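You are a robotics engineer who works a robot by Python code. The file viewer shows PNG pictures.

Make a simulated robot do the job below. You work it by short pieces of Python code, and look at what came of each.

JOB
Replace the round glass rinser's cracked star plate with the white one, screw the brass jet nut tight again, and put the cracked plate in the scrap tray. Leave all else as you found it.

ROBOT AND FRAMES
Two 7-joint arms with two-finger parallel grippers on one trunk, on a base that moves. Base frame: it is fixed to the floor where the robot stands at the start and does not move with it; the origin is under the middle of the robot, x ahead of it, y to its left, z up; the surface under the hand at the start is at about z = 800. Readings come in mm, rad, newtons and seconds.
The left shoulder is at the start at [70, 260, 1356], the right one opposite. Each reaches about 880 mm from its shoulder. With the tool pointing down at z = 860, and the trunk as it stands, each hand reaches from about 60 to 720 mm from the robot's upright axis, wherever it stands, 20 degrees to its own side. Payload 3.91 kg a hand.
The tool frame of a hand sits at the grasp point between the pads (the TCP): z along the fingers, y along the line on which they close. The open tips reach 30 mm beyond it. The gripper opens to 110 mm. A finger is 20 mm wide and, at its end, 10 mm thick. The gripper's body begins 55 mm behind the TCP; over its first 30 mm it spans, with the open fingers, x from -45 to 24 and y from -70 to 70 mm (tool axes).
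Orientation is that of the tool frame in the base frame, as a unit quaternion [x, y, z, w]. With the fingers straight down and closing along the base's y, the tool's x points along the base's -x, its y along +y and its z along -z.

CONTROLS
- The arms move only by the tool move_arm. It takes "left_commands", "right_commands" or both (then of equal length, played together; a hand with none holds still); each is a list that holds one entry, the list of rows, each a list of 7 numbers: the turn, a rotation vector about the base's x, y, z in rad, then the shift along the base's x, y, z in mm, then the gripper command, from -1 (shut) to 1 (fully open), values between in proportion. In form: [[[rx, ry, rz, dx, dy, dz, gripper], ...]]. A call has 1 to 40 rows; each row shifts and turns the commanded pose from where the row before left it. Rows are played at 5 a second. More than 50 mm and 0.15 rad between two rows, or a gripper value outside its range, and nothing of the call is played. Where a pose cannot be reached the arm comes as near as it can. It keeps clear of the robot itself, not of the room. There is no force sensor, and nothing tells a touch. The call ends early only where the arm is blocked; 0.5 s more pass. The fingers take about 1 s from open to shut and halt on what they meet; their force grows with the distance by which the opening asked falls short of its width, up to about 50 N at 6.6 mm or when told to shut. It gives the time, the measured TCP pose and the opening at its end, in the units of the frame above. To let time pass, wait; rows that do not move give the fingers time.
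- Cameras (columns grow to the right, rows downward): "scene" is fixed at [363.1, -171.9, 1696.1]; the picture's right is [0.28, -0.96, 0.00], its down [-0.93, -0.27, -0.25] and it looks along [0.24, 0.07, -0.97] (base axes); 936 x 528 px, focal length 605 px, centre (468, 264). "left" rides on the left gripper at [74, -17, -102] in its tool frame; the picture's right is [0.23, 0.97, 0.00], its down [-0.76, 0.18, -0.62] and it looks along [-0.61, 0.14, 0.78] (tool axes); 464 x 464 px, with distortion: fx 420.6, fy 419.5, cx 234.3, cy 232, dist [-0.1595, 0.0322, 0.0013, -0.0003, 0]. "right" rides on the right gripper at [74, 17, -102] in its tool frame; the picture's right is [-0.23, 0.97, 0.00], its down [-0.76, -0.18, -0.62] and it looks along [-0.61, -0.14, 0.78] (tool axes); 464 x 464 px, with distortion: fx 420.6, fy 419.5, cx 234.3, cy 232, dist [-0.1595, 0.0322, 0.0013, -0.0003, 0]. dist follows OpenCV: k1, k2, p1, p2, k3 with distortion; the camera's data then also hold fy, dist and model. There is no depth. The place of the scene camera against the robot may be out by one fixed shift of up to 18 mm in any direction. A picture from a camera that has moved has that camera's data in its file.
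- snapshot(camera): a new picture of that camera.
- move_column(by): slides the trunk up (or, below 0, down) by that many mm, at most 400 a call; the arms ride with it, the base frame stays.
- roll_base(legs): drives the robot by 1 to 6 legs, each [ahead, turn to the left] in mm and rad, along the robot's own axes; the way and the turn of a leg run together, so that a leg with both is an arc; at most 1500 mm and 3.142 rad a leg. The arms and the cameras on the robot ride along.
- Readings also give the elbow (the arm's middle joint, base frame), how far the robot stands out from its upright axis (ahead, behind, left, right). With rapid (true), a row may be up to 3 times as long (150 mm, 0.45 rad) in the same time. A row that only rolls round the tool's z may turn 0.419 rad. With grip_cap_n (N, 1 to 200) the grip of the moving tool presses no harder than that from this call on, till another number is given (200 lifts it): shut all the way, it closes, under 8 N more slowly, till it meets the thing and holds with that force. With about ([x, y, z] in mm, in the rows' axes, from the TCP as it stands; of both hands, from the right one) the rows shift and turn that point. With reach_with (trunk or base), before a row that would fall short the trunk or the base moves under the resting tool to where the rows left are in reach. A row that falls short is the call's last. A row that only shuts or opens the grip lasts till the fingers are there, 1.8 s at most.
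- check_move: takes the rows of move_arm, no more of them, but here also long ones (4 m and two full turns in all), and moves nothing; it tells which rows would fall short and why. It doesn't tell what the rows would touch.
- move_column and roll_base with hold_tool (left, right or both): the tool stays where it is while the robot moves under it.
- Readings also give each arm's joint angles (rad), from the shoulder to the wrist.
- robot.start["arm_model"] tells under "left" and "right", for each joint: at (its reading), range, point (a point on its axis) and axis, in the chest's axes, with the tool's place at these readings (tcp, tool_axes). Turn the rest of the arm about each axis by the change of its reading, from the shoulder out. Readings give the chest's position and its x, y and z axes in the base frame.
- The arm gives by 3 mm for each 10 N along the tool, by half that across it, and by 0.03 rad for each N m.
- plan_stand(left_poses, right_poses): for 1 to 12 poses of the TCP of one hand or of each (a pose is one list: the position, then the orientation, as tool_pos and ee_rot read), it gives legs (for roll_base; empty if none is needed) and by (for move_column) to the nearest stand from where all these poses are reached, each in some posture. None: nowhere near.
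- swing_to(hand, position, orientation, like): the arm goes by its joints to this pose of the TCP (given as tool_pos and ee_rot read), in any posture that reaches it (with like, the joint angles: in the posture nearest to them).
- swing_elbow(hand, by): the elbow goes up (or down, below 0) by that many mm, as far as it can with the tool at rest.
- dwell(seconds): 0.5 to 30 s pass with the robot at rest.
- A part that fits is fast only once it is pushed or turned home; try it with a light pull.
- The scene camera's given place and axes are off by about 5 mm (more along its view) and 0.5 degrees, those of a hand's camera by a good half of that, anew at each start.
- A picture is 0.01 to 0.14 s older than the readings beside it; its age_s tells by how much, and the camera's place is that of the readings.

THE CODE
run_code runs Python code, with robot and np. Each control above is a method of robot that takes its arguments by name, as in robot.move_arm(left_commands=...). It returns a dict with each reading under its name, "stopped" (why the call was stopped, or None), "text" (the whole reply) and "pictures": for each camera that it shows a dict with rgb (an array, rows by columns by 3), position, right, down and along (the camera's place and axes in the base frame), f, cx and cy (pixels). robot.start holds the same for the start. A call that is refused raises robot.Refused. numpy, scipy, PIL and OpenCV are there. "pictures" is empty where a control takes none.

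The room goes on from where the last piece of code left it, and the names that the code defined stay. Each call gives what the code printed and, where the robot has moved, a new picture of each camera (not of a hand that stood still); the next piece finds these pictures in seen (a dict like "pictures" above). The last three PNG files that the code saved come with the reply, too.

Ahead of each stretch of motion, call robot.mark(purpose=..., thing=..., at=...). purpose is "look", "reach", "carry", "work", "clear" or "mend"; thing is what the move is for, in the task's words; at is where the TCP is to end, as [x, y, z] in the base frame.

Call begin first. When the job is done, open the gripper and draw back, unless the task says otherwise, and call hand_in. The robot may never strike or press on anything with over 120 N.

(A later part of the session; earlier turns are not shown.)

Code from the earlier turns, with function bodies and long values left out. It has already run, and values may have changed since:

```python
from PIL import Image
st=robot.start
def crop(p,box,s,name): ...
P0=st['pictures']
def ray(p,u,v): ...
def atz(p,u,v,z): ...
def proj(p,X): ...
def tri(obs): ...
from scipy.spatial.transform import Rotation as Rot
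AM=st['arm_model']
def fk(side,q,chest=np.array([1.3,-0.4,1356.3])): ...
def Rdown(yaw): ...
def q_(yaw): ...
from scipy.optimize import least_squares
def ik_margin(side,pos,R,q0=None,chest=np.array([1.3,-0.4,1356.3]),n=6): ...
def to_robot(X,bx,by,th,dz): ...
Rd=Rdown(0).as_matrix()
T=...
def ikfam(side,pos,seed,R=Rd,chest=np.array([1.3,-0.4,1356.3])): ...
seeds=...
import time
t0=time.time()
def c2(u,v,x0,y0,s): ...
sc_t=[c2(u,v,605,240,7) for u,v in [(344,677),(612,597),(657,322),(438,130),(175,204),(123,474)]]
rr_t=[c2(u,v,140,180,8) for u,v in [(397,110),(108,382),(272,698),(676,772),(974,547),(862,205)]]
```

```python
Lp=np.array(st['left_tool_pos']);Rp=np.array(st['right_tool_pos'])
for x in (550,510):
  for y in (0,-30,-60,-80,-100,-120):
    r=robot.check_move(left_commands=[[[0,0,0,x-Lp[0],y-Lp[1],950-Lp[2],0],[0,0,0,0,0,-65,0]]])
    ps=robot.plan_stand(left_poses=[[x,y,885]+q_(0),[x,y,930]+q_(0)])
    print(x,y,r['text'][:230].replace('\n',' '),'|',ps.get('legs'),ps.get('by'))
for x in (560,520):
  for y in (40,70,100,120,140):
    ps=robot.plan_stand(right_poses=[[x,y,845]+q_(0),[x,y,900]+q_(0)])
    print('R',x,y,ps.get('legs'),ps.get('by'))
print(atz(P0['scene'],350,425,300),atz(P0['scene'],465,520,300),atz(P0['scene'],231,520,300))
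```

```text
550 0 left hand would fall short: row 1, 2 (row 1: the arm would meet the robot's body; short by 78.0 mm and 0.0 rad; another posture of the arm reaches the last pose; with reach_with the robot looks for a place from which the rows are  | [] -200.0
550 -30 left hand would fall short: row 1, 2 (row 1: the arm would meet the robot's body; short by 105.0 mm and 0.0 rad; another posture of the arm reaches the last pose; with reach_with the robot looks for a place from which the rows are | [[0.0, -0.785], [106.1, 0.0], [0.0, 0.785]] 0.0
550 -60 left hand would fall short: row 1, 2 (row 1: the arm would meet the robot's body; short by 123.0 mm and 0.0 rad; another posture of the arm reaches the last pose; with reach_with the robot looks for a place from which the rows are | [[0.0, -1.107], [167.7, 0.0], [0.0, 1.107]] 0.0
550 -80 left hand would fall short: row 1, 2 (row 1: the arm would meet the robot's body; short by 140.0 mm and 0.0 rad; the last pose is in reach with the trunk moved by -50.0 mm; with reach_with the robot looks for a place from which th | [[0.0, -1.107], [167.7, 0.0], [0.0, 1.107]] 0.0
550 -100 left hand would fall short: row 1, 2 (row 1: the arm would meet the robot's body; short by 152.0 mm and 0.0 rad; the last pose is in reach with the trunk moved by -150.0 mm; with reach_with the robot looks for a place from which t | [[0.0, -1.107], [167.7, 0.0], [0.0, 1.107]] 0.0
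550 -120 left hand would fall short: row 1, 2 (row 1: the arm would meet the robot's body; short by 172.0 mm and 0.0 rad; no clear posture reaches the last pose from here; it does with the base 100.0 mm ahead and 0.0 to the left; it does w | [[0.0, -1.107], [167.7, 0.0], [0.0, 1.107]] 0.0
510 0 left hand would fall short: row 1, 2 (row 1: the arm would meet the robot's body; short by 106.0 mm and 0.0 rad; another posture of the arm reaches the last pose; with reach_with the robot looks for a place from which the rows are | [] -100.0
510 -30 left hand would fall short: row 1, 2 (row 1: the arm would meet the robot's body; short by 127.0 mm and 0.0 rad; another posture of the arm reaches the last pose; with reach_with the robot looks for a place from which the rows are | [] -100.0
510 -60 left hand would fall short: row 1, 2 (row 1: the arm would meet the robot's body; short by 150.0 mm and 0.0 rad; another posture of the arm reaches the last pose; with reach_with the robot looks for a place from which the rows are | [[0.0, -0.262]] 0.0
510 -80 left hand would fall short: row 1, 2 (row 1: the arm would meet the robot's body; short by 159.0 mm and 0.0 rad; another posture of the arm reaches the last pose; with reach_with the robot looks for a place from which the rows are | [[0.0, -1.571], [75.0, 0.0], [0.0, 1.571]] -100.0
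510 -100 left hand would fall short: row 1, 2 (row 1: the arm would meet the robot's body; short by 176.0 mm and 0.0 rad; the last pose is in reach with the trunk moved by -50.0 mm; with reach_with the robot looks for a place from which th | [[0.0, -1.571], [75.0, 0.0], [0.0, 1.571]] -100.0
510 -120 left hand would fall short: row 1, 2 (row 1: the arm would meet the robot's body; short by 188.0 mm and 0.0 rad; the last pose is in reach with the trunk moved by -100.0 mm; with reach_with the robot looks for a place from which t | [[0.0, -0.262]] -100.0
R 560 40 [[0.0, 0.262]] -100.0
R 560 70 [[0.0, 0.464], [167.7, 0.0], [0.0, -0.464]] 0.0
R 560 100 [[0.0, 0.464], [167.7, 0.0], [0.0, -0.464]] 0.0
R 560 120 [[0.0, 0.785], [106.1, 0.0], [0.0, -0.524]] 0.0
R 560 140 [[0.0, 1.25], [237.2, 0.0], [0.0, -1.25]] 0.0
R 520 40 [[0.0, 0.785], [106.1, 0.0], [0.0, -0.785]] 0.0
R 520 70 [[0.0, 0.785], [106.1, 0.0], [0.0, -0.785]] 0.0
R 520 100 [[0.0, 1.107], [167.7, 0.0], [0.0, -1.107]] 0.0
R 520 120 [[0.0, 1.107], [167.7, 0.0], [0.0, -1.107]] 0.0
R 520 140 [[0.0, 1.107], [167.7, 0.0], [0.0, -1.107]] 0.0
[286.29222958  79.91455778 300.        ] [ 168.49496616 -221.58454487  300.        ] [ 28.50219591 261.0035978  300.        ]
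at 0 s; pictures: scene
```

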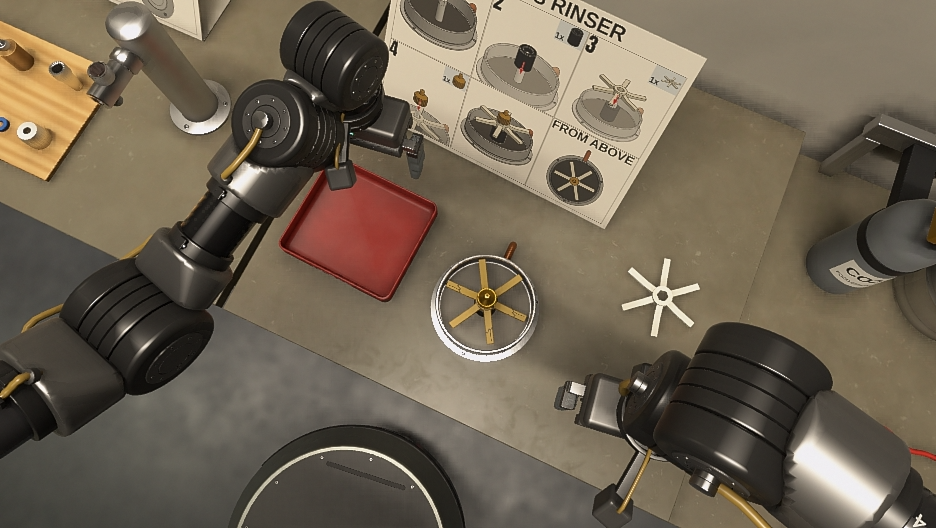

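```python
S=P0['scene']
print('tap base',atz(S,200,108,800))
for z in (1000,1050,1100,1150): print(z,'top',atz(S,128,22,z).round(),'faucet',atz(S,100,72,z).round(),atz(S,112,98,z-60).round(),'cardtop',atz(S,706,59,z).round())
print('card bottom',atz(S,604,228,800))
def seg_rows(p0,R0,p1,R1,g0,g1,n=None,vmax=42,wmax=0.13,ease=True):
    p0=np.array(p0,float);p1=np.array(p1,float)
    rv=(R1*R0.inv()).as_rotvec()
    d=np.linalg.norm(p1-p0);a=np.linalg.norm(rv)
    k=1.35 if ease else 1
    if n is None: n=max(1,int(np.ceil(max(d*k/vmax,a*k/wmax))))
    t=np.linspace(0,1,n+1)
    s=0.35*t+0.65*(3*t*t-2*t**3) if ease else t
    return [list(rv*(s[i+1]-s[i]))+list((p1-p0)*(s[i+1]-s[i]))+[float(g0+(g1-g0)*s[i+1])] for i in range(n)]
def G(w): return float(np.clip(w/55-1,-1,1))
def rowsum(p0,R0,p1,R1,g):
    return [list((R1*R0.inv()).as_rotvec())+list(np.array(p1,float)-np.array(p0,float))+[g]]
R0=Rdown(0)
# left park: looks toward the rinser
def look_pose(tcp,target,ang):
    d=np.array(target,float)-np.array(tcp,float); yaw=np.arctan2(d[1],d[0])
    return Rot.from_euler('z',yaw-0.22)*Rot.from_euler('y',-ang)*Rdown(0)
Lpark=np.array([470,260,990.]); LR=look_pose(Lpark,[530,-160,850],0.6)
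M=LR.as_matrix(); cam=dict(P0['left']); cam['position']=Lpark+M@[74,-17,-102]; cam['right']=M@[0.23,0.97,0];cam['down']=M@[-0.76,0.18,-0.62];cam['along']=M@[-0.61,0.14,0.78]
print(cam['position'],proj(cam,[[530,-160,850],[530,-160,950],[580,40,810]]))
Lrows=rowsum(Lp,R0,Lpark,LR,1)
pts=[[530,-160,950],[530,-160,875],[530,-160,930],[580,45,930],[580,45,835],[580,45,900],[622,-408,930],[622,-408,830],[530,-160,930]]
Rrows=[];p=Rp
for q in pts: Rrows+=rowsum(p,R0,q,R0,1);p=q
Lrows+= [[0,0,0,0,0,0,1]]*(len(Rrows)-1)
print(robot.check_move(left_commands=[Lrows],right_commands=[Rrows])['text'])
```

```text
tap base [721.68611619 390.80592507 800.        ]
1000 top [ 733.  406. 1000.] faucet [ 654.  410. 1000.] [646. 427. 940.] cardtop [ 892. -342. 1000.]
1050 top [ 706.  365. 1050.] faucet [ 633.  368. 1050.] [627. 387. 990.] cardtop [ 854. -330. 1050.]
1100 top [ 680.  323. 1100.] faucet [ 612.  326. 1100.] [ 608.  347. 1040.] cardtop [ 816. -318. 1100.]
1150 top [ 653.  282. 1150.] faucet [ 591.  285. 1150.] [ 590.  308. 1090.] cardtop [ 778. -306. 1150.]
card bottom [ 704.37918427 -293.24589093  800.        ]
[ 462.31075324  379.63300965 1032.40068969] [[255.48707033 228.90490126]
 [246.54970924 301.17398439]
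 [344.01179797 136.91258329]]
left hand would fall short: row 1, 2, 3, 4, 5, 6, 7, 8, 9 (row 1: the arm would meet the robot's body; short by 283.0 mm and 1.71 rad; another posture of the arm reaches the last pose; with reach_with the robot looks for a place from which the rows are in reach)
right hand would fall short: row 4, 5, 6 (row 4: the arm would meet the other arm; short by 72.0 mm and 0.0 rad; another posture of the arm reaches the last pose; with reach_with the robot looks for a place from which the rows are in reach)
at 0 s; pictures: scene
```

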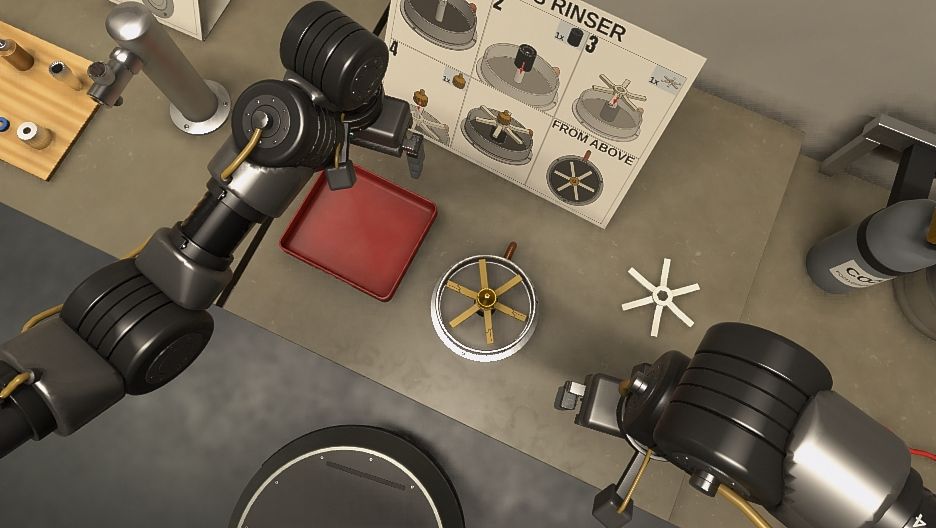

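```python
def camof(side,pos,R):
    M=R.as_matrix(); c=dict(P0[side]); s=1 if side=='left' else -1
    c['position']=np.array(pos)+M@[74,-17*s,-102]; c['right']=M@[0.2278*s,0.9737,0];c['down']=M@[-0.7613,0.1777*s,-0.6236];c['along']=M@[-0.6071,0.1425*s,0.7817]
    return c
for pk,ang in [([560,250,1030],0.6),([540,240,1020],0.6),([520,220,1000],0.6),([560,230,1000],0.5),([500,260,1000],0.6),([470,260,950],0.6)]:
    LR=look_pose(pk,[530,-160,850],ang)
    c=camof('left',pk,LR)
    r=robot.check_move(left_commands=[rowsum(Lp,R0,pk,LR,1)])
    print(pk,c['position'].round(),proj(c,[[530,-160,850]]).round(),r['text'][:200])
for pk in [[632,200,1034],[600,250,1034],[560,260,1010],[520,280,980],[480,300,950]]:
    r=robot.check_move(left_commands=[rowsum(Lp,R0,pk,R0,1)])
    print(pk,r['text'][:200])
```

```text
[560, 250, 1030] [ 578.  369. 1072.] [[260. 197.]] left hand would fall short: row 1 (row 1: the arm would meet the robot's body; short by 231.0 mm and 1.902 rad; another posture of the arm reaches the last pose; with reach_with the robot looks for a 
[540, 240, 1020] [ 552.  359. 1062.] [[259. 201.]] left hand would fall short: row 1 (row 1: the arm would meet the robot's body; short by 229.0 mm and 1.868 rad; another posture of the arm reaches the last pose; with reach_with the robot looks for a 
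[520, 220, 1000] [ 526.  340. 1042.] [[258. 209.]] left hand would fall short: row 1 (row 1: the arm would meet the robot's body; short by 213.0 mm and 1.745 rad; another posture of the arm reaches the last pose; with reach_with the robot looks for a 
[560, 230, 1000] [ 577.  344. 1054.] [[252. 244.]] left hand would fall short: row 1 (row 1: the arm would meet the robot's body; short by 205.0 mm and 1.815 rad; another posture of the arm reaches the last pose; with reach_with the robot looks for a 
[500, 260, 1000] [ 501.  380. 1042.] [[257. 220.]] left hand would fall short: row 1 (row 1: the arm would meet the robot's body; short by 267.0 mm and 1.78 rad; another posture of the arm reaches the last pose; with reach_with the robot looks for a p
[470, 260, 950] [462. 380. 992.] [[253. 256.]] left hand would fall short: row 1 (row 1: the arm would meet the robot's body; short by 292.0 mm and 1.71 rad; another posture of the arm reaches the last pose; with reach_with the robot looks for a p
[632, 200, 1034] left hand would fall short: row 1 (row 1: the arm would meet the robot's body; short by 139.0 mm and 0.0 rad; another posture of the arm reaches the last pose; with reach_with the robot looks for a pl
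[600, 250, 1034] left hand would fall short: row 1 (row 1: the arm would meet the robot's body; short by 201.0 mm and 0.0 rad; another posture of the arm reaches the last pose; with reach_with the robot looks for a pl
[560, 260, 1010] left hand would fall short: row 1 (row 1: the arm would meet the robot's body; short by 229.0 mm and 0.0 rad; another posture of the arm reaches the last pose; with reach_with the robot looks for a pl
[520, 280, 980] left hand would fall short: row 1 (row 1: joint 6 at its end (1 is at the shoulder); short by 245.0 mm and 0.017 rad; another posture of the arm reaches the last pose; with reach_with the robot looks 
[480, 300, 950] left hand would fall short: row 1 (row 1: joint 6 at its end (1 is at the shoulder); short by 288.0 mm and 0.0 rad; another posture of the arm reaches the last pose; with reach_with the robot looks fo
at 0 s; pictures: scene
```

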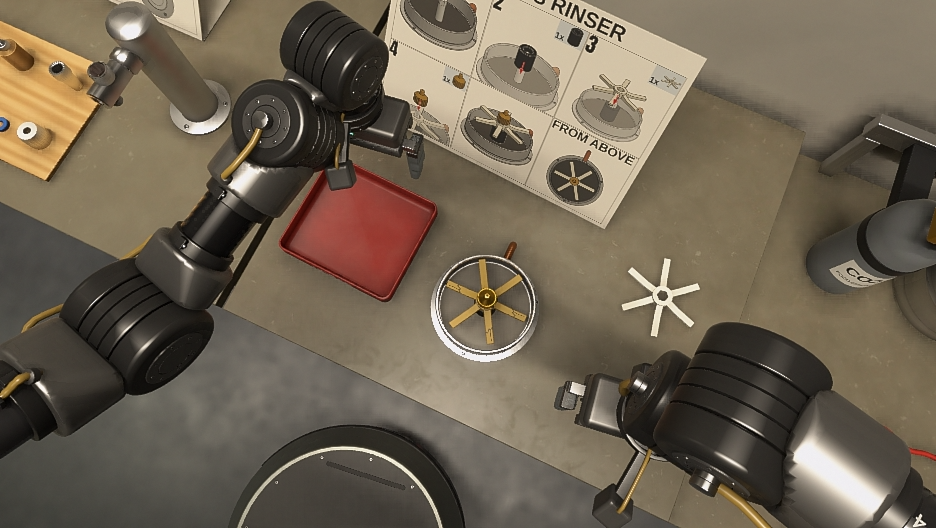

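```python
def chain(p,R,wps,g=1):
    rows=[]
    for q,Rq in wps:
        rows+=rowsum(p,R,q,Rq,g);p,R=q,Rq
    return rows
Ry=lambda a:Rot.from_euler('y',-a)*Rdown(0)
for pk,a in [([560,230,1050],0.5),([520,260,1050],0.7),([480,280,1080],0.9),([500,260,1100],0.9)]:
    print(pk,a,robot.check_move(left_commands=[chain(Lp,R0,[(pk,Ry(a))])])['text'][:200])
# poses that view the rinser, tool tilted forward with a minimal wrist change
def aim(tcp,zdir,target):
    z=np.array(zdir,float);z/=np.linalg.norm(z)
    d=np.array(target,float)-np.array(tcp,float)
    u=d-z*(d@z);u/=np.linalg.norm(u)   # tool dir (-0.974,0.228) -> u
    w=np.cross(z,u)
    a=np.array([-0.974,0.228]);a/=np.linalg.norm(a)
    x=a[0]*u+(-a[1])*w; y=np.cross(z,x)
    return Rot.from_matrix(np.stack([x,y,z],1))
for pk,zd in [([520,240,1030],[0.35,-0.55,-0.75]),([500,230,1020],[0.45,-0.6,-0.65]),([480,220,1020],[0.5,-0.6,-0.6]),([480,200,1000],[0.55,-0.65,-0.5]),([450,220,1000],[0.6,-0.6,-0.5])]:
    LR=aim(pk,zd,[530,-160,850]);c=camof('left',pk,LR)
    mid=(Lp+np.array(pk))/2
    print(pk,c['position'].round(),proj(c,[[530,-160,850]]).round(),np.linalg.norm((LR*R0.inv()).as_rotvec()).round(2))
    print('   ',robot.check_move(left_commands=[chain(Lp,R0,[(pk,LR)])])['text'][:160])
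    print('   ',robot.check_move(left_commands=[chain(Lp,R0,[(mid,Ry(0.45)),(pk,LR)])])['text'][:160])
```

```text
[560, 230, 1050] 0.5 left hand would fall short: row 1 (row 1: the arm would meet the robot's body; short by 164.0 mm and 0.384 rad; another posture of the arm reaches the last pose; with reach_with the robot looks for a 
[520, 260, 1050] 0.7 every row is in reach
[480, 280, 1080] 0.9 left hand would fall short: row 1 (row 1: joint 6 at its end (1 is at the shoulder); short by 245.0 mm and 0.733 rad; another posture of the arm reaches the last pose; with reach_with the robot looks 
[500, 260, 1100] 0.9 left hand would fall short: row 1 (row 1: the arm would meet the robot's body; short by 233.0 mm and 0.768 rad; another posture of the arm reaches the last pose; with reach_with the robot looks for a 
[520, 240, 1030] [ 520.  357. 1079.] [[234. 207.]] 2.27
    left hand would fall short: row 1 (row 1: the arm would meet the robot's body; short by 234.0 mm and 2.217 rad; another posture of the arm reaches the last pose
    left hand would fall short: row 2 (row 2: the arm would meet the robot's body; short by 85.0 mm and 1.501 rad; another posture of the arm reaches the last pose;
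[500, 230, 1020] [ 499.  349. 1065.] [[234. 193.]] 2.41
    left hand would fall short: row 1 (row 1: the arm would meet the robot's body; short by 227.0 mm and 2.269 rad; another posture of the arm reaches the last pose
    left hand would fall short: row 2 (row 2: the arm would meet the robot's body; short by 80.0 mm and 1.484 rad; another posture of the arm reaches the last pose;
[480, 220, 1020] [ 476.  339. 1065.] [[234. 184.]] 2.46
    left hand would fall short: row 1 (row 1: the arm would meet the robot's body; short by 231.0 mm and 2.304 rad; another posture of the arm reaches the last pose
    left hand would fall short: row 2 (row 2: the arm would meet the robot's body; short by 76.0 mm and 1.396 rad; another posture of the arm reaches the last pose;
[480, 200, 1000] [ 477.  320. 1043.] [[234. 181.]] 2.62
    left hand would fall short: row 1 (row 1: the arm would meet the robot's body; short by 223.0 mm and 2.531 rad; another posture of the arm reaches the last pose
    every row is in reach
[450, 220, 1000] [ 436.  340. 1041.] [[234. 187.]] 2.52
    left hand would fall short: row 1 (row 1: the arm would meet the robot's body; short by 249.0 mm and 2.339 rad; another posture of the arm reaches the last pose
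    left hand would fall short: row 2 (row 2: the arm would meet the robot's body; short by 73.0 mm and 1.257 rad; another posture of the arm reaches the last pose;
at 0 s; pictures: scene
```

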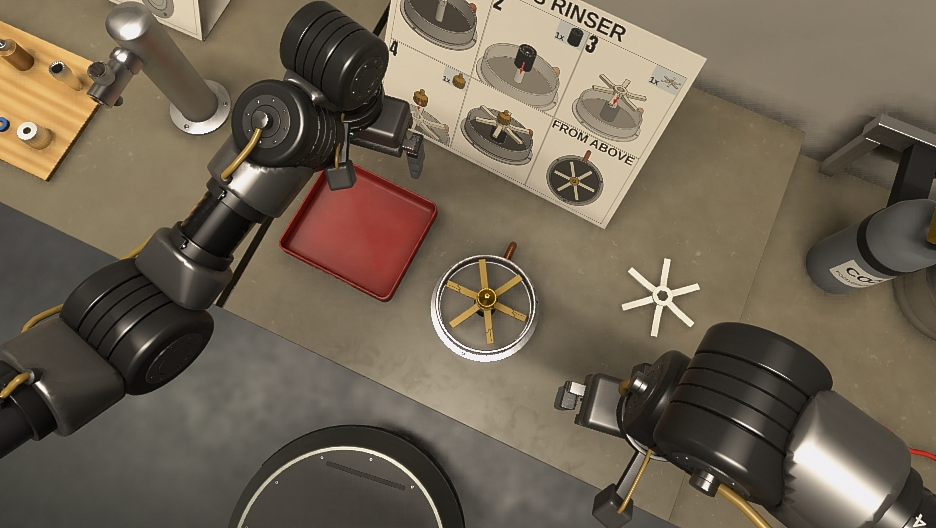

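```python
def path_rows(p0,R0_,g0,wps,n=None,vmax=40,wmax=0.125):
    """smooth path through waypoints [(pos,R,grip)], eased at both ends"""
    from scipy.interpolate import PchipInterpolator
    P=[np.array(p0,float)]+[np.array(w[0],float) for w in wps]
    RV=[np.zeros(3)]+[(w[1]*R0_.inv()).as_rotvec() for w in wps]
    Gs=[g0]+[w[2] for w in wps]
    L=[0]
    for i in range(1,len(P)):
        L.append(L[-1]+max(np.linalg.norm(P[i]-P[i-1])/vmax,np.linalg.norm(RV[i]-RV[i-1])/wmax,0.3))
    L=np.array(L); Y=np.c_[np.array(P),np.array(RV),Gs]
    f=PchipInterpolator(L/L[-1],Y)
    m=n or int(np.ceil(L[-1]*1.3))
    while True:
        t=np.linspace(0,1,m+1); s=0.4*t+0.6*(3*t*t-2*t**3); Z=f(s)
        rows=[]
        for i in range(m):
            rv=(Rot.from_rotvec(Z[i+1,3:6])*Rot.from_rotvec(Z[i,3:6]).inv()).as_rotvec()
            rows.append([float(a) for a in rv]+[float(a) for a in Z[i+1,:3]-Z[i,:3]]+[float(np.clip(Z[i+1,6],-1,1))])
        A=np.array(rows)
        if np.linalg.norm(A[:,:3],axis=1).max()<0.149 and np.linalg.norm(A[:,3:6],axis=1).max()<49.5: return rows
        m+=1
Lpark=np.array([500,270,1040.]);LR=Ry(0.75)
Lrows=path_rows(Lp,R0,1,[([600,110,1038],Ry(0.42),1),(Lpark,LR,1)])
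print(len(Lrows),robot.check_move(left_commands=[Lrows])['text'])
pts=[[530,-160,950],[530,-160,875],[530,-160,930],[580,45,930],[580,45,835],[580,45,900],[622,-408,930],[622,-408,830],[530,-160,930]]
Rrows=[[0,0,0,0,0,0,1]]*len(Lrows);p=Rp
for q in pts: Rrows+=rowsum(p,R0,q,R0,1);p=q
print(robot.check_move(left_commands=[Lrows+[[0,0,0,0,0,0,1]]*len(pts)],right_commands=[Rrows])['text'])
```

```text
11 every row is in reach
right hand would fall short: row 16, 17 (row 16: joint 2, 3, 7 at its end (1 is at the shoulder); short by 60.0 mm and 0.0 rad; another posture of the arm reaches the last pose; with reach_with the robot looks for a place from which the rows are in reach)
at 0 s; pictures: scene
```

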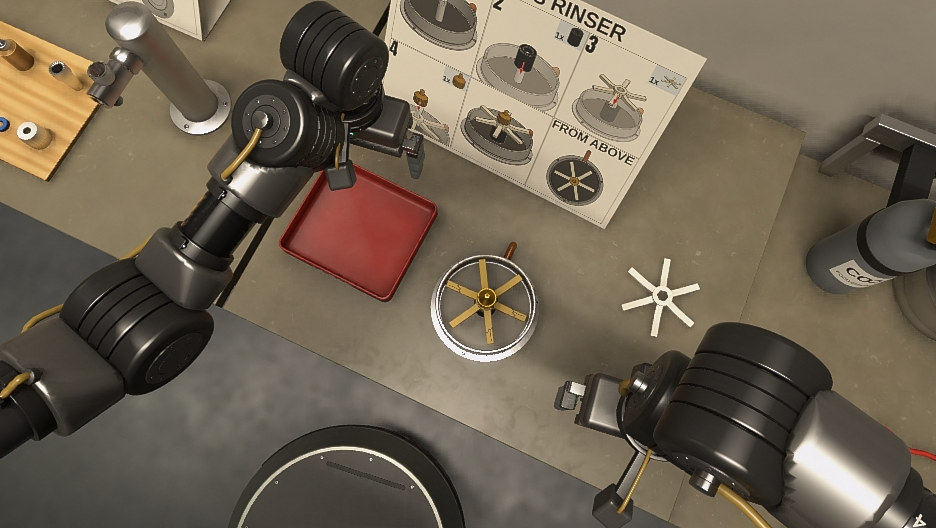

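```python
def test_route(wps):
    Rrows=[[0,0,0,0,0,0,1]]*len(Lrows)+chain(Rp,R0,wps)
    return robot.check_move(left_commands=[Lrows+[[0,0,0,0,0,0,1]]*len(wps)],right_commands=[Rrows])['text']
D=np.radians
for dz in (60,90,120,150):
  for yp,yw in ((19.6,2.8),(79.6,62.8)):
    w=[([530,-160,930+dz],Rdown(D(yp))),([530,-160,860+dz],Rdown(D(yp))),([530,-160,920+dz],Rdown(D(yp))),([585,50,900+dz],Rdown(D(yp))),([585,50,835+dz],Rdown(D(yp))),([585,50,900+dz],Rdown(D(yp))),([622,-408,920+dz],Rdown(D(yw))),([622,-408,830+dz],Rdown(D(yw))),([530,-160,930+dz],Rdown(D(yp)))]
    print(dz,yp,test_route(w)[:170])
```

```text
60 19.6 right hand would fall short: row 16 (row 16: joint 2 at its end (1 is at the shoulder); short by 33.0 mm and 0.0 rad; another posture of the arm reaches the last pose; wi
60 79.6 right hand would fall short: row 16 (row 16: joint 2 at its end (1 is at the shoulder); short by 28.0 mm and 0.0 rad; another posture of the arm reaches the last pose; wi
90 19.6 every row is in reach
90 79.6 every row is in reach
120 19.6 every row is in reach
120 79.6 every row is in reach
150 19.6 every row is in reach
150 79.6 every row is in reach
at 0 s; pictures: scene
```

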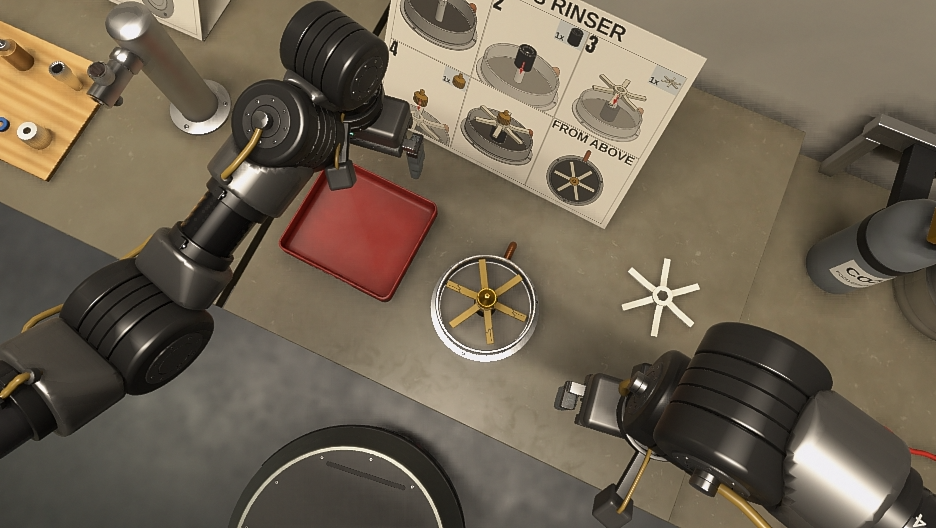

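```python
C={'right':[Rp.copy(),R0,1.0],'left':[Lp.copy(),R0,1.0]}
LOG=[]
def show(r):
    print('t',r['clock'],'stopped',r['stopped'],'pos',r['right_tool_pos'],'w',r['right_gripper_width'])
    Rm=Rot.from_quat(r['right_ee_rot']); e=(Rm*C['right'][1].inv()).as_rotvec()
    print('  cmd',C['right'][0].round(1),'err',(np.array(r['right_tool_pos'])-C['right'][0]).round(1),'roterr',e.round(3),'q',r['right_joint angles'],'chest',r['chest position'])
def apply(side,rows):
    p,R,g=C[side]
    for w in rows:
        p=p+np.array(w[3:6]);R=Rot.from_rotvec(w[:3])*R;g=w[6]
    C[side]=[p,R,g]
def play(rows,left=None,**kw):
    a={'right_commands':[rows]}
    if left: a['left_commands']=[left]
    r=robot.move_arm(**a,**kw)
    apply('right',rows)
    if left: apply('left',left)
    LOG.append(r); show(r)
    return r
def go(wps,n=None,vmax=40,wmax=0.125,**kw):
    p,R,g=C['right']
    return play(path_rows(p,R,g,wps,n,vmax,wmax),**kw)
V={}
def snap(name,r=None):
    s=robot.snapshot(camera='right')
    p=dict(s['pictures']['right']); rr=s if 'right_tool_pos' in s else LOG[-1]
    p['tcp']=np.array(rr['right_tool_pos']);p['R']=Rot.from_quat(rr['right_ee_rot']);p['w']=rr['right_gripper_width'];p['cmd']=[C['right'][0].copy(),C['right'][1]]
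    V[name]=p; return p
robot.mark(purpose='reach',thing='brass jet nut',at=[485,-200,955])
Rrows=path_rows(Rp,R0,1,[([485,-200,1075],Rdown(0),G(76))],n=len(Lrows))
r=play(Rrows,left=Lrows)
print(r['text'])
snap('a1')
r=robot.move_column(by=-120); LOG.append(r)
C['right'][0]=C['right'][0]+[0,0,-120];C['left'][0]=C['left'][0]+[0,0,-120]
show(r); p=snap('a2')
crop(V['a1'],(0,0,464,464),2,'a1.png');crop(V['a2'],(0,0,464,464),2.5,'a2.png')
```

```text
t 2.7 stopped None pos [484.1, -200.1, 1075.4] w 76.0
  cmd [ 485. -200. 1075.] err [-0.9 -0.1  0.4] roterr [-0.002  0.006 -0.002] q [1.765, 0.489, -1.936, 1.93, -1.258, 0.07, 2.991] chest [1.0, 0.1, 1356.7]
clock: 2.7
left_tool_pos: [500.0, 269.3, 1042.6]
left_ee_rot: [-0.001, 0.931, 0.0, 0.366]
left_gripper_width: 109.8
left_joint angles: [0.08, 0.019, -0.014, 2.285, 0.117, -1.613, -0.093]
left_elbow: [130.7, 266.8, 982.9]
right_tool_pos: [484.1, -200.1, 1075.4]
right_ee_rot: [0.001, 1.0, -0.001, -0.003]
right_gripper_width: 76.0
right_joint angles: [1.765, 0.489, -1.936, 1.93, -1.258, 0.07, 2.991]
right_elbow: [412.9, -413.8, 1412.4]
left joints allow a turn about the tool's z of: [2.793, -3.142]
right joints allow a turn about the tool's z of: [0.0, -6.109]
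trunk travel left (down, up): [-866.0, 74.0]
robot x, y, heading: [-0.1, 1.3, 0.0]
stands out: [531.0, 284.0, 339.0, 485.0]
chest position: [1.0, 0.1, 1356.7]
chest axes: [[1.0, -0.0001, 0.0], [0.0001, 1.0, -0.0002], [0.0, 0.0002, 1.0]]
t 4.7 stopped None pos [484.2, -201.8, 955.8] w 76.0
  cmd [ 485. -200.  955.] err [-0.8 -1.8  0.8] roterr [ 0.     0.004 -0.002] q [1.777, 0.489, -1.953, 1.934, -1.243, 0.073, 2.995] chest [-0.2, 0.0, 1236.7]
at 5 s; pictures: scene, right, left, a1.png, a2.png
```

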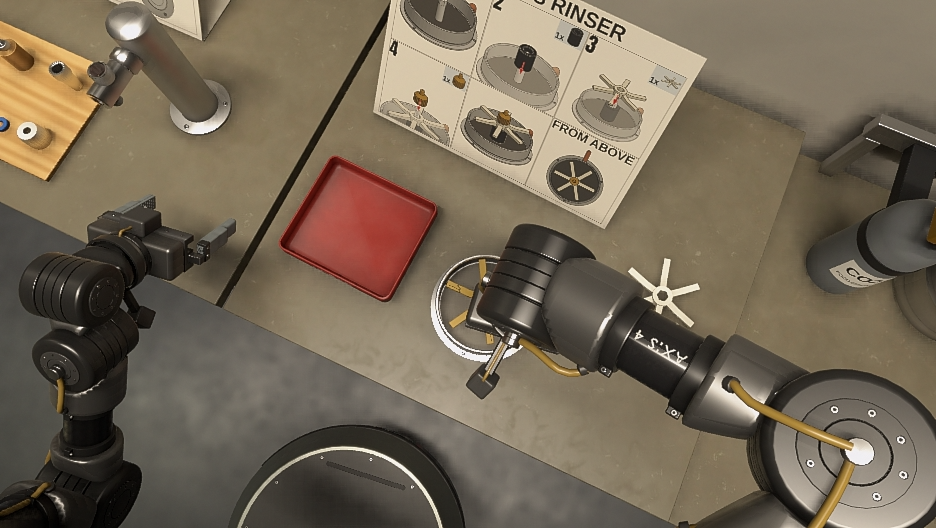

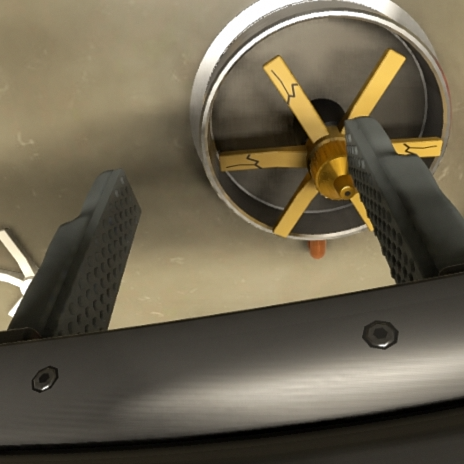

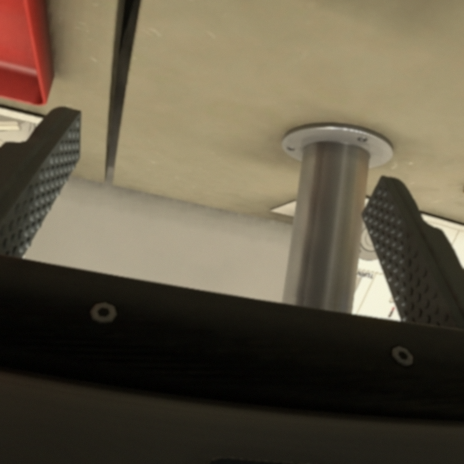

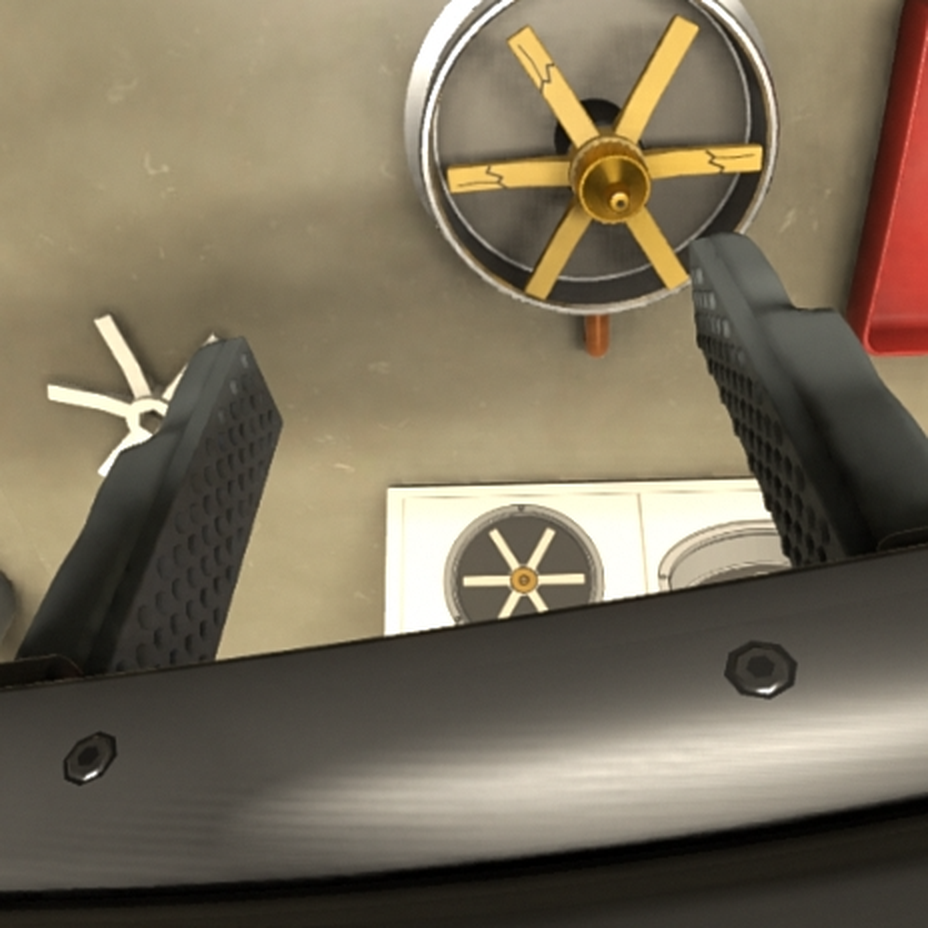

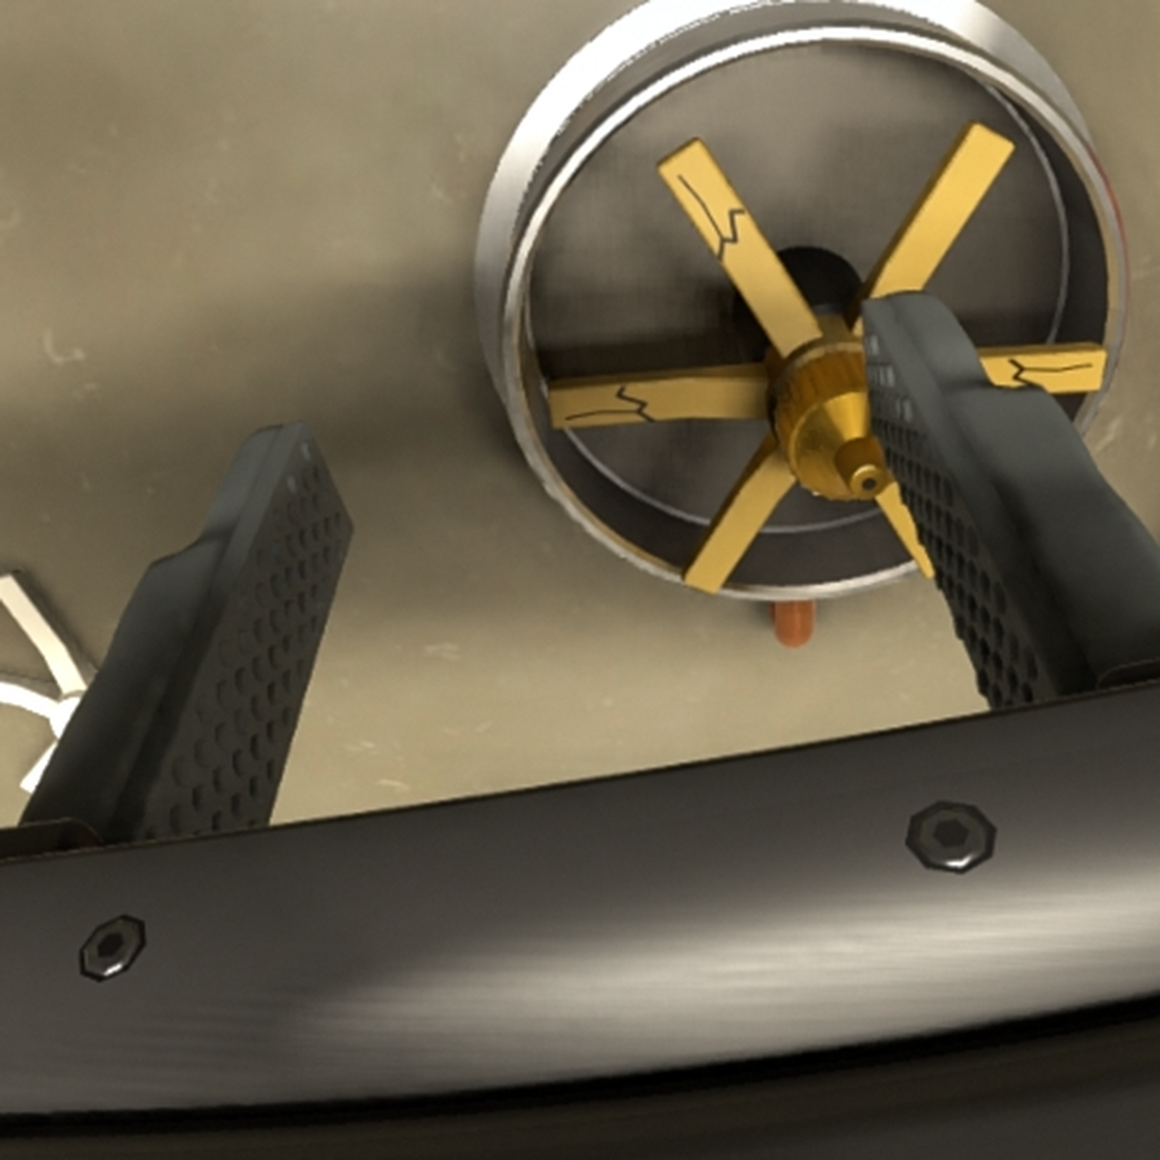

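```python
def grid(p,box,s,name,pts=None,step=10):
    from PIL import ImageDraw
    im=Image.fromarray(p['rgb']).crop(box); im=im.resize((int(im.width*s),int(im.height*s)),Image.BICUBIC)
    d=ImageDraw.Draw(im)
    for x in range((box[0]//step+1)*step,box[2],step):
        X=(x-box[0]+.5)*s; d.line([X,0,X,8],fill=(0,255,255)); d.text((X+2,8),str(x),fill=(0,255,255))
    for y in range((box[1]//step+1)*step,box[3],step):
        Y=(y-box[1]+.5)*s; d.line([0,Y,8,Y],fill=(0,255,255)); d.text((10,Y-5),str(y),fill=(0,255,255))
    if pts is not None:
        for u,v in pts:
            X=(u-box[0]+.5)*s;Y=(v-box[1]+.5)*s; d.ellipse([X-1.5,Y-1.5,X+1.5,Y+1.5],fill=(255,0,255))
    im.save(name)
grid(V['a1'],(215,0,395,160),7,'a1.png')
grid(V['a2'],(210,40,450,245),6,'a2.png')
```

```text
at 5 s; pictures: a1.png, a2.png
```

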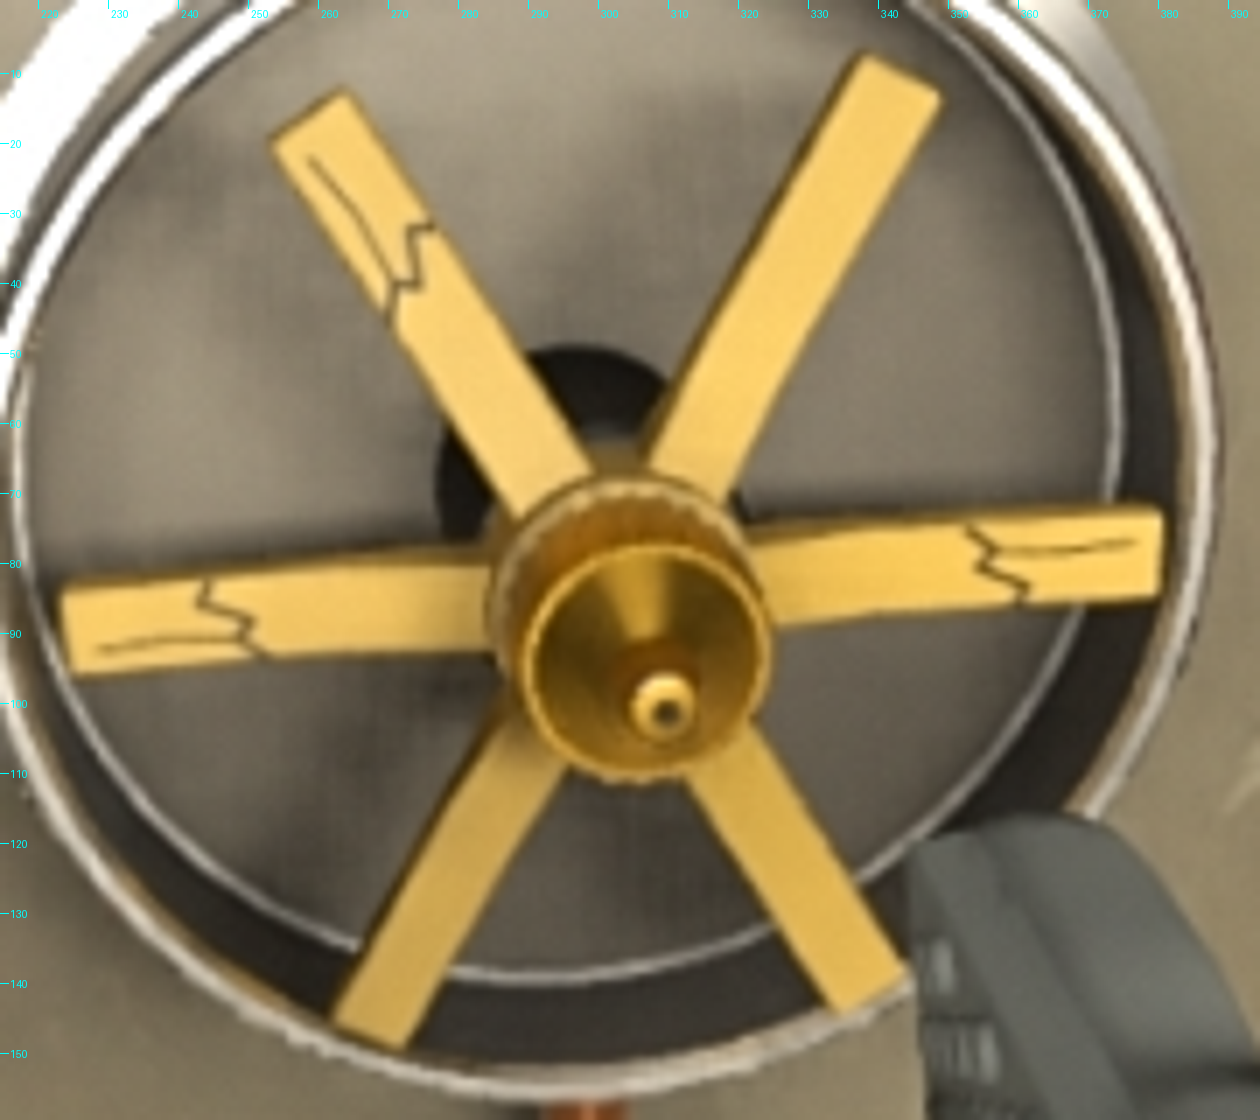

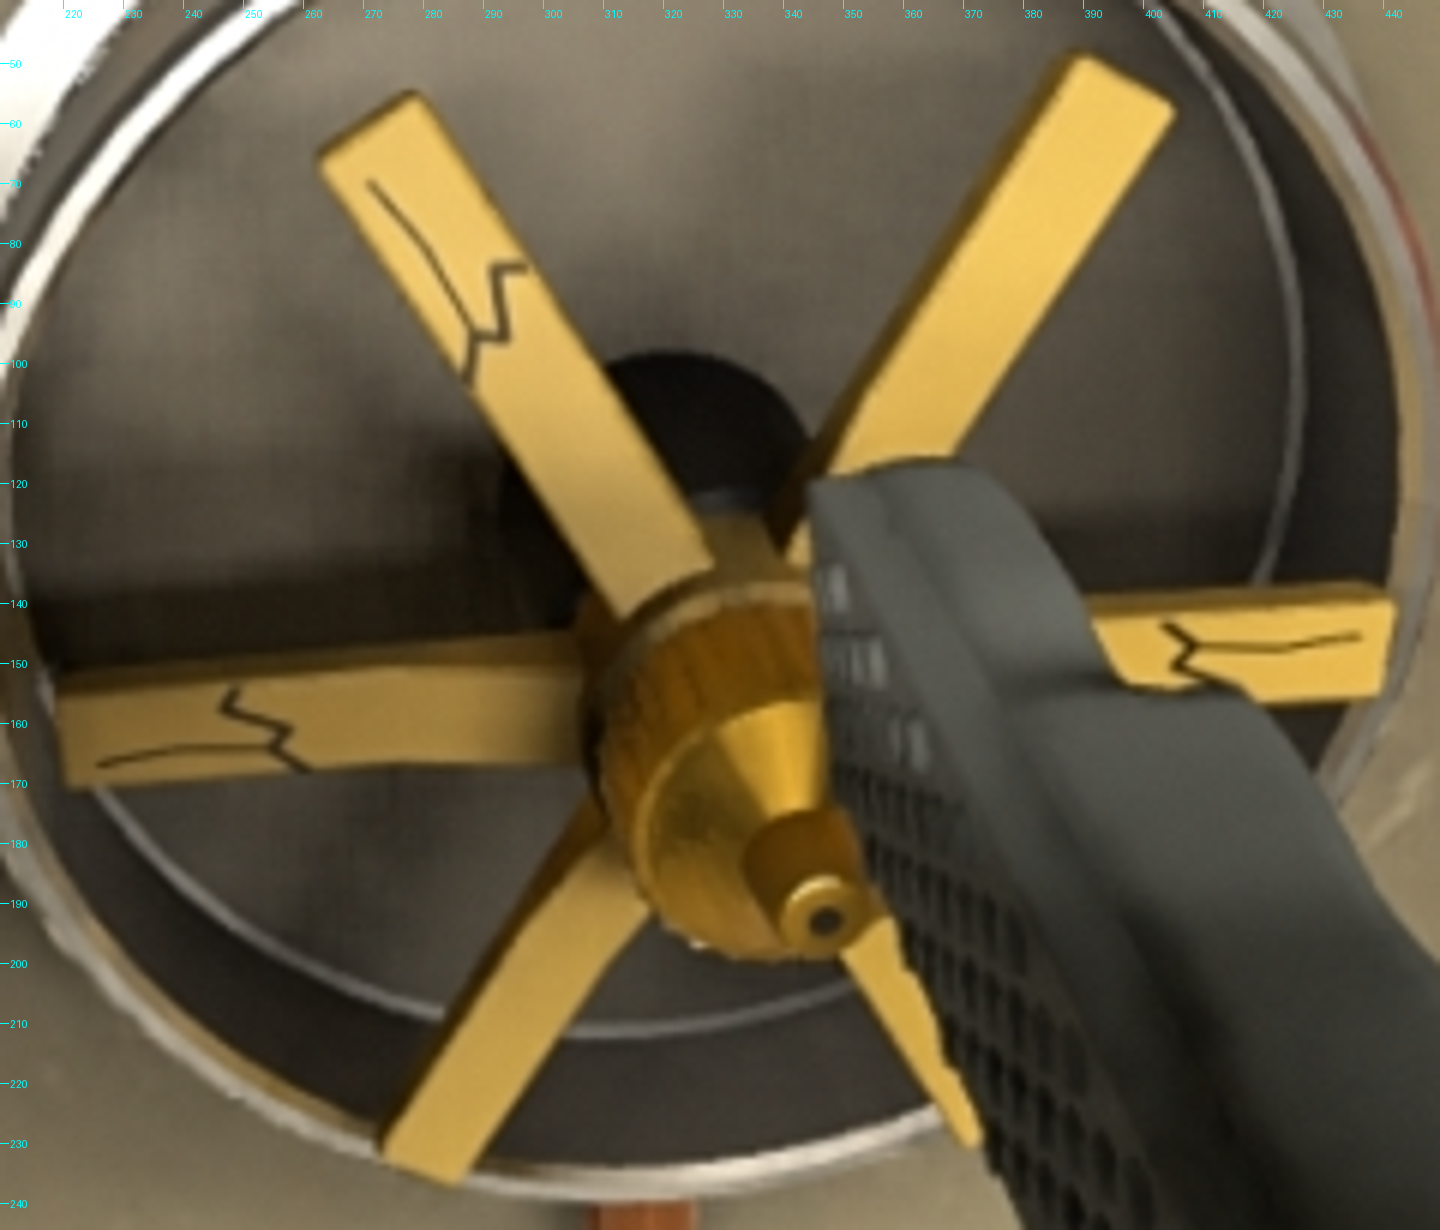

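```python
A1=lambda u,v:c2(u,v,215,0,7); A2=lambda u,v:c2(u,v,210,40,6); S0=lambda u,v:c2(u,v,344,15,5)
F={'tip':[('a1',A1(667,711)),('a2',A2(825,920))],
 'c1a':[('a1',A1(272,146)),('a2',A2(319,167)),('s',S0(430,332))],
 'c1b':[('a1',A1(345,92)),('a2',A2(418,96)),('s',S0(485,305))],
 'k1':[('a1',A1(398,286)),('a2',A2(474,334)),('s',S0(491,428))],
 'c2a':[('a1',A1(868,55)),('a2',A2(1086,55))],
 'c2b':[('a1',A1(942,98)),('a2',A2(1176,113))],
 'c3a':[('a1',A1(1161,512)),('a2',A2(1394,602))],
 'c3b':[('a1',A1(1158,594)),('a2',A2(1381,694))],
 'c5a':[('a1',A1(402,1050)),('a2',A2(455,1185))],
 'c5b':[('a1',A1(332,1023)),('a2',A2(382,1152))],
 'c6a':[('a1',A1(74,675)),('a2',A2(67,788))],
 'c6b':[('a1',A1(62,595)),('a2',A2(57,698))],
 'k6':[('a1',A1(242,639)),('a2',A2(274,745))],
 'root1a':[('a1',A1(520,517)),('a2',A2(624,617))],
 'root1b':[('a1',A1(594,468)),('a2',A2(714,565))],
}
V['s']=dict(P0['right']);V['s']['tcp']=Rp;V['s']['R']=R0
X={}
for k,o in F.items():
    X[k],e=tri([(V[n],*uv) for n,uv in o]); print(k,X[k].round(1),e)
for n in ('a1','a2'):
    p=V[n];M=p['R'].as_matrix();print(M.T@(p['position']-p['tcp']),M.T@p['along'],M.T@p['right'])
```

```text
tip [ 533.6 -155.6  885.3] [array([-0.6,  0.3]), array([ 0.9, -0.4])]
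c1a [ 475.5 -184.2  848.7] [array([-1.1, -0.9]), array([2.1, 0.3]), array([-0.4,  0.6])]
c1b [ 471.5 -175.5  849.8] [array([-0.9, -0.9]), array([1.8, 1.3]), array([-0.3,  0. ])]
k1 [ 492.6 -174.2  850.4] [array([-1.1, -0.7]), array([2.2, 1.4]), array([-0.4, -0.2])]
c2a [ 481.9 -118.2  837.8] [array([ 0.1, -0.2]), array([-0.2,  0.2])]
c2b [ 487.3 -111.4  841. ] [array([ 0.1, -0.1]), array([-0.1,  0.1])]
c3a [537.6 -91.4 844.4] [array([-0.,  0.]), array([ 0., -0.])]
c3b [547.2 -92.5 845. ] [array([-0.,  0.]), array([ 0.1, -0.1])]
c5a [ 586.6 -190.9  846.6] [array([-0.9,  0.2]), array([ 1.2, -0.2])]
c5b [ 582.1 -198.4  844.4] [array([-0.4,  0.1]), array([ 0.5, -0.1])]
c6a [ 529.3 -219.3  847.1] [array([-1.3, -0.1]), array([1.8, 0.1])]
c6b [ 520.  -218.2  846.3] [array([-1. , -0.1]), array([1.4, 0. ])]
k6 [ 530.8 -199.4  843.7] [array([-1. ,  0.1]), array([ 1.5, -0.2])]
root1a [ 522.6 -165.2  847.2] [array([-0.6,  0.2]), array([ 0.9, -0.3])]
root1b [ 518.6 -156.4  848. ] [array([-0.8,  0.4]), array([ 1.2, -0.5])]
[  71.3546774    17.25133664 -103.1086873 ] [-0.60877896 -0.14112277  0.78064729] [-2.26957198e-01  9.73857342e-01 -9.14828937e-04]
[  72.64407578   17.05515592 -102.31031185] [-0.60721554 -0.14098898  0.78187797] [-2.25456136e-01  9.74252856e-01  5.94287729e-04]
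at 5 s; pictures: none, as the robot has not moved
```

```python
def tool_pts(p,pts):
    c=camof('right',[0,0,0],Rot.identity()); return proj(c,pts)
def fingers(w): 
    return [[x,s*w/2,z] for s in(-1,1) for x in (-10,10) for z in (30,20,10,0,-10,-20)]
def bright(p,g=0.6):
    q=dict(p); q['rgb']=(255*(p['rgb']/255.)**g).astype(np.uint8); return q
grid(bright(V['a2']),(40,155,160,335),7,'f1.png',tool_pts(0,fingers(76)))
grid(bright(V['a1']),(330,105,450,290),7,'f2.png',tool_pts(0,fingers(76)))
grid(bright(V['s']),(0,165,120,345),7,'f3.png',tool_pts(0,fingers(110)))
```

```text
at 5 s; pictures: f1.png, f2.png, f3.png
```

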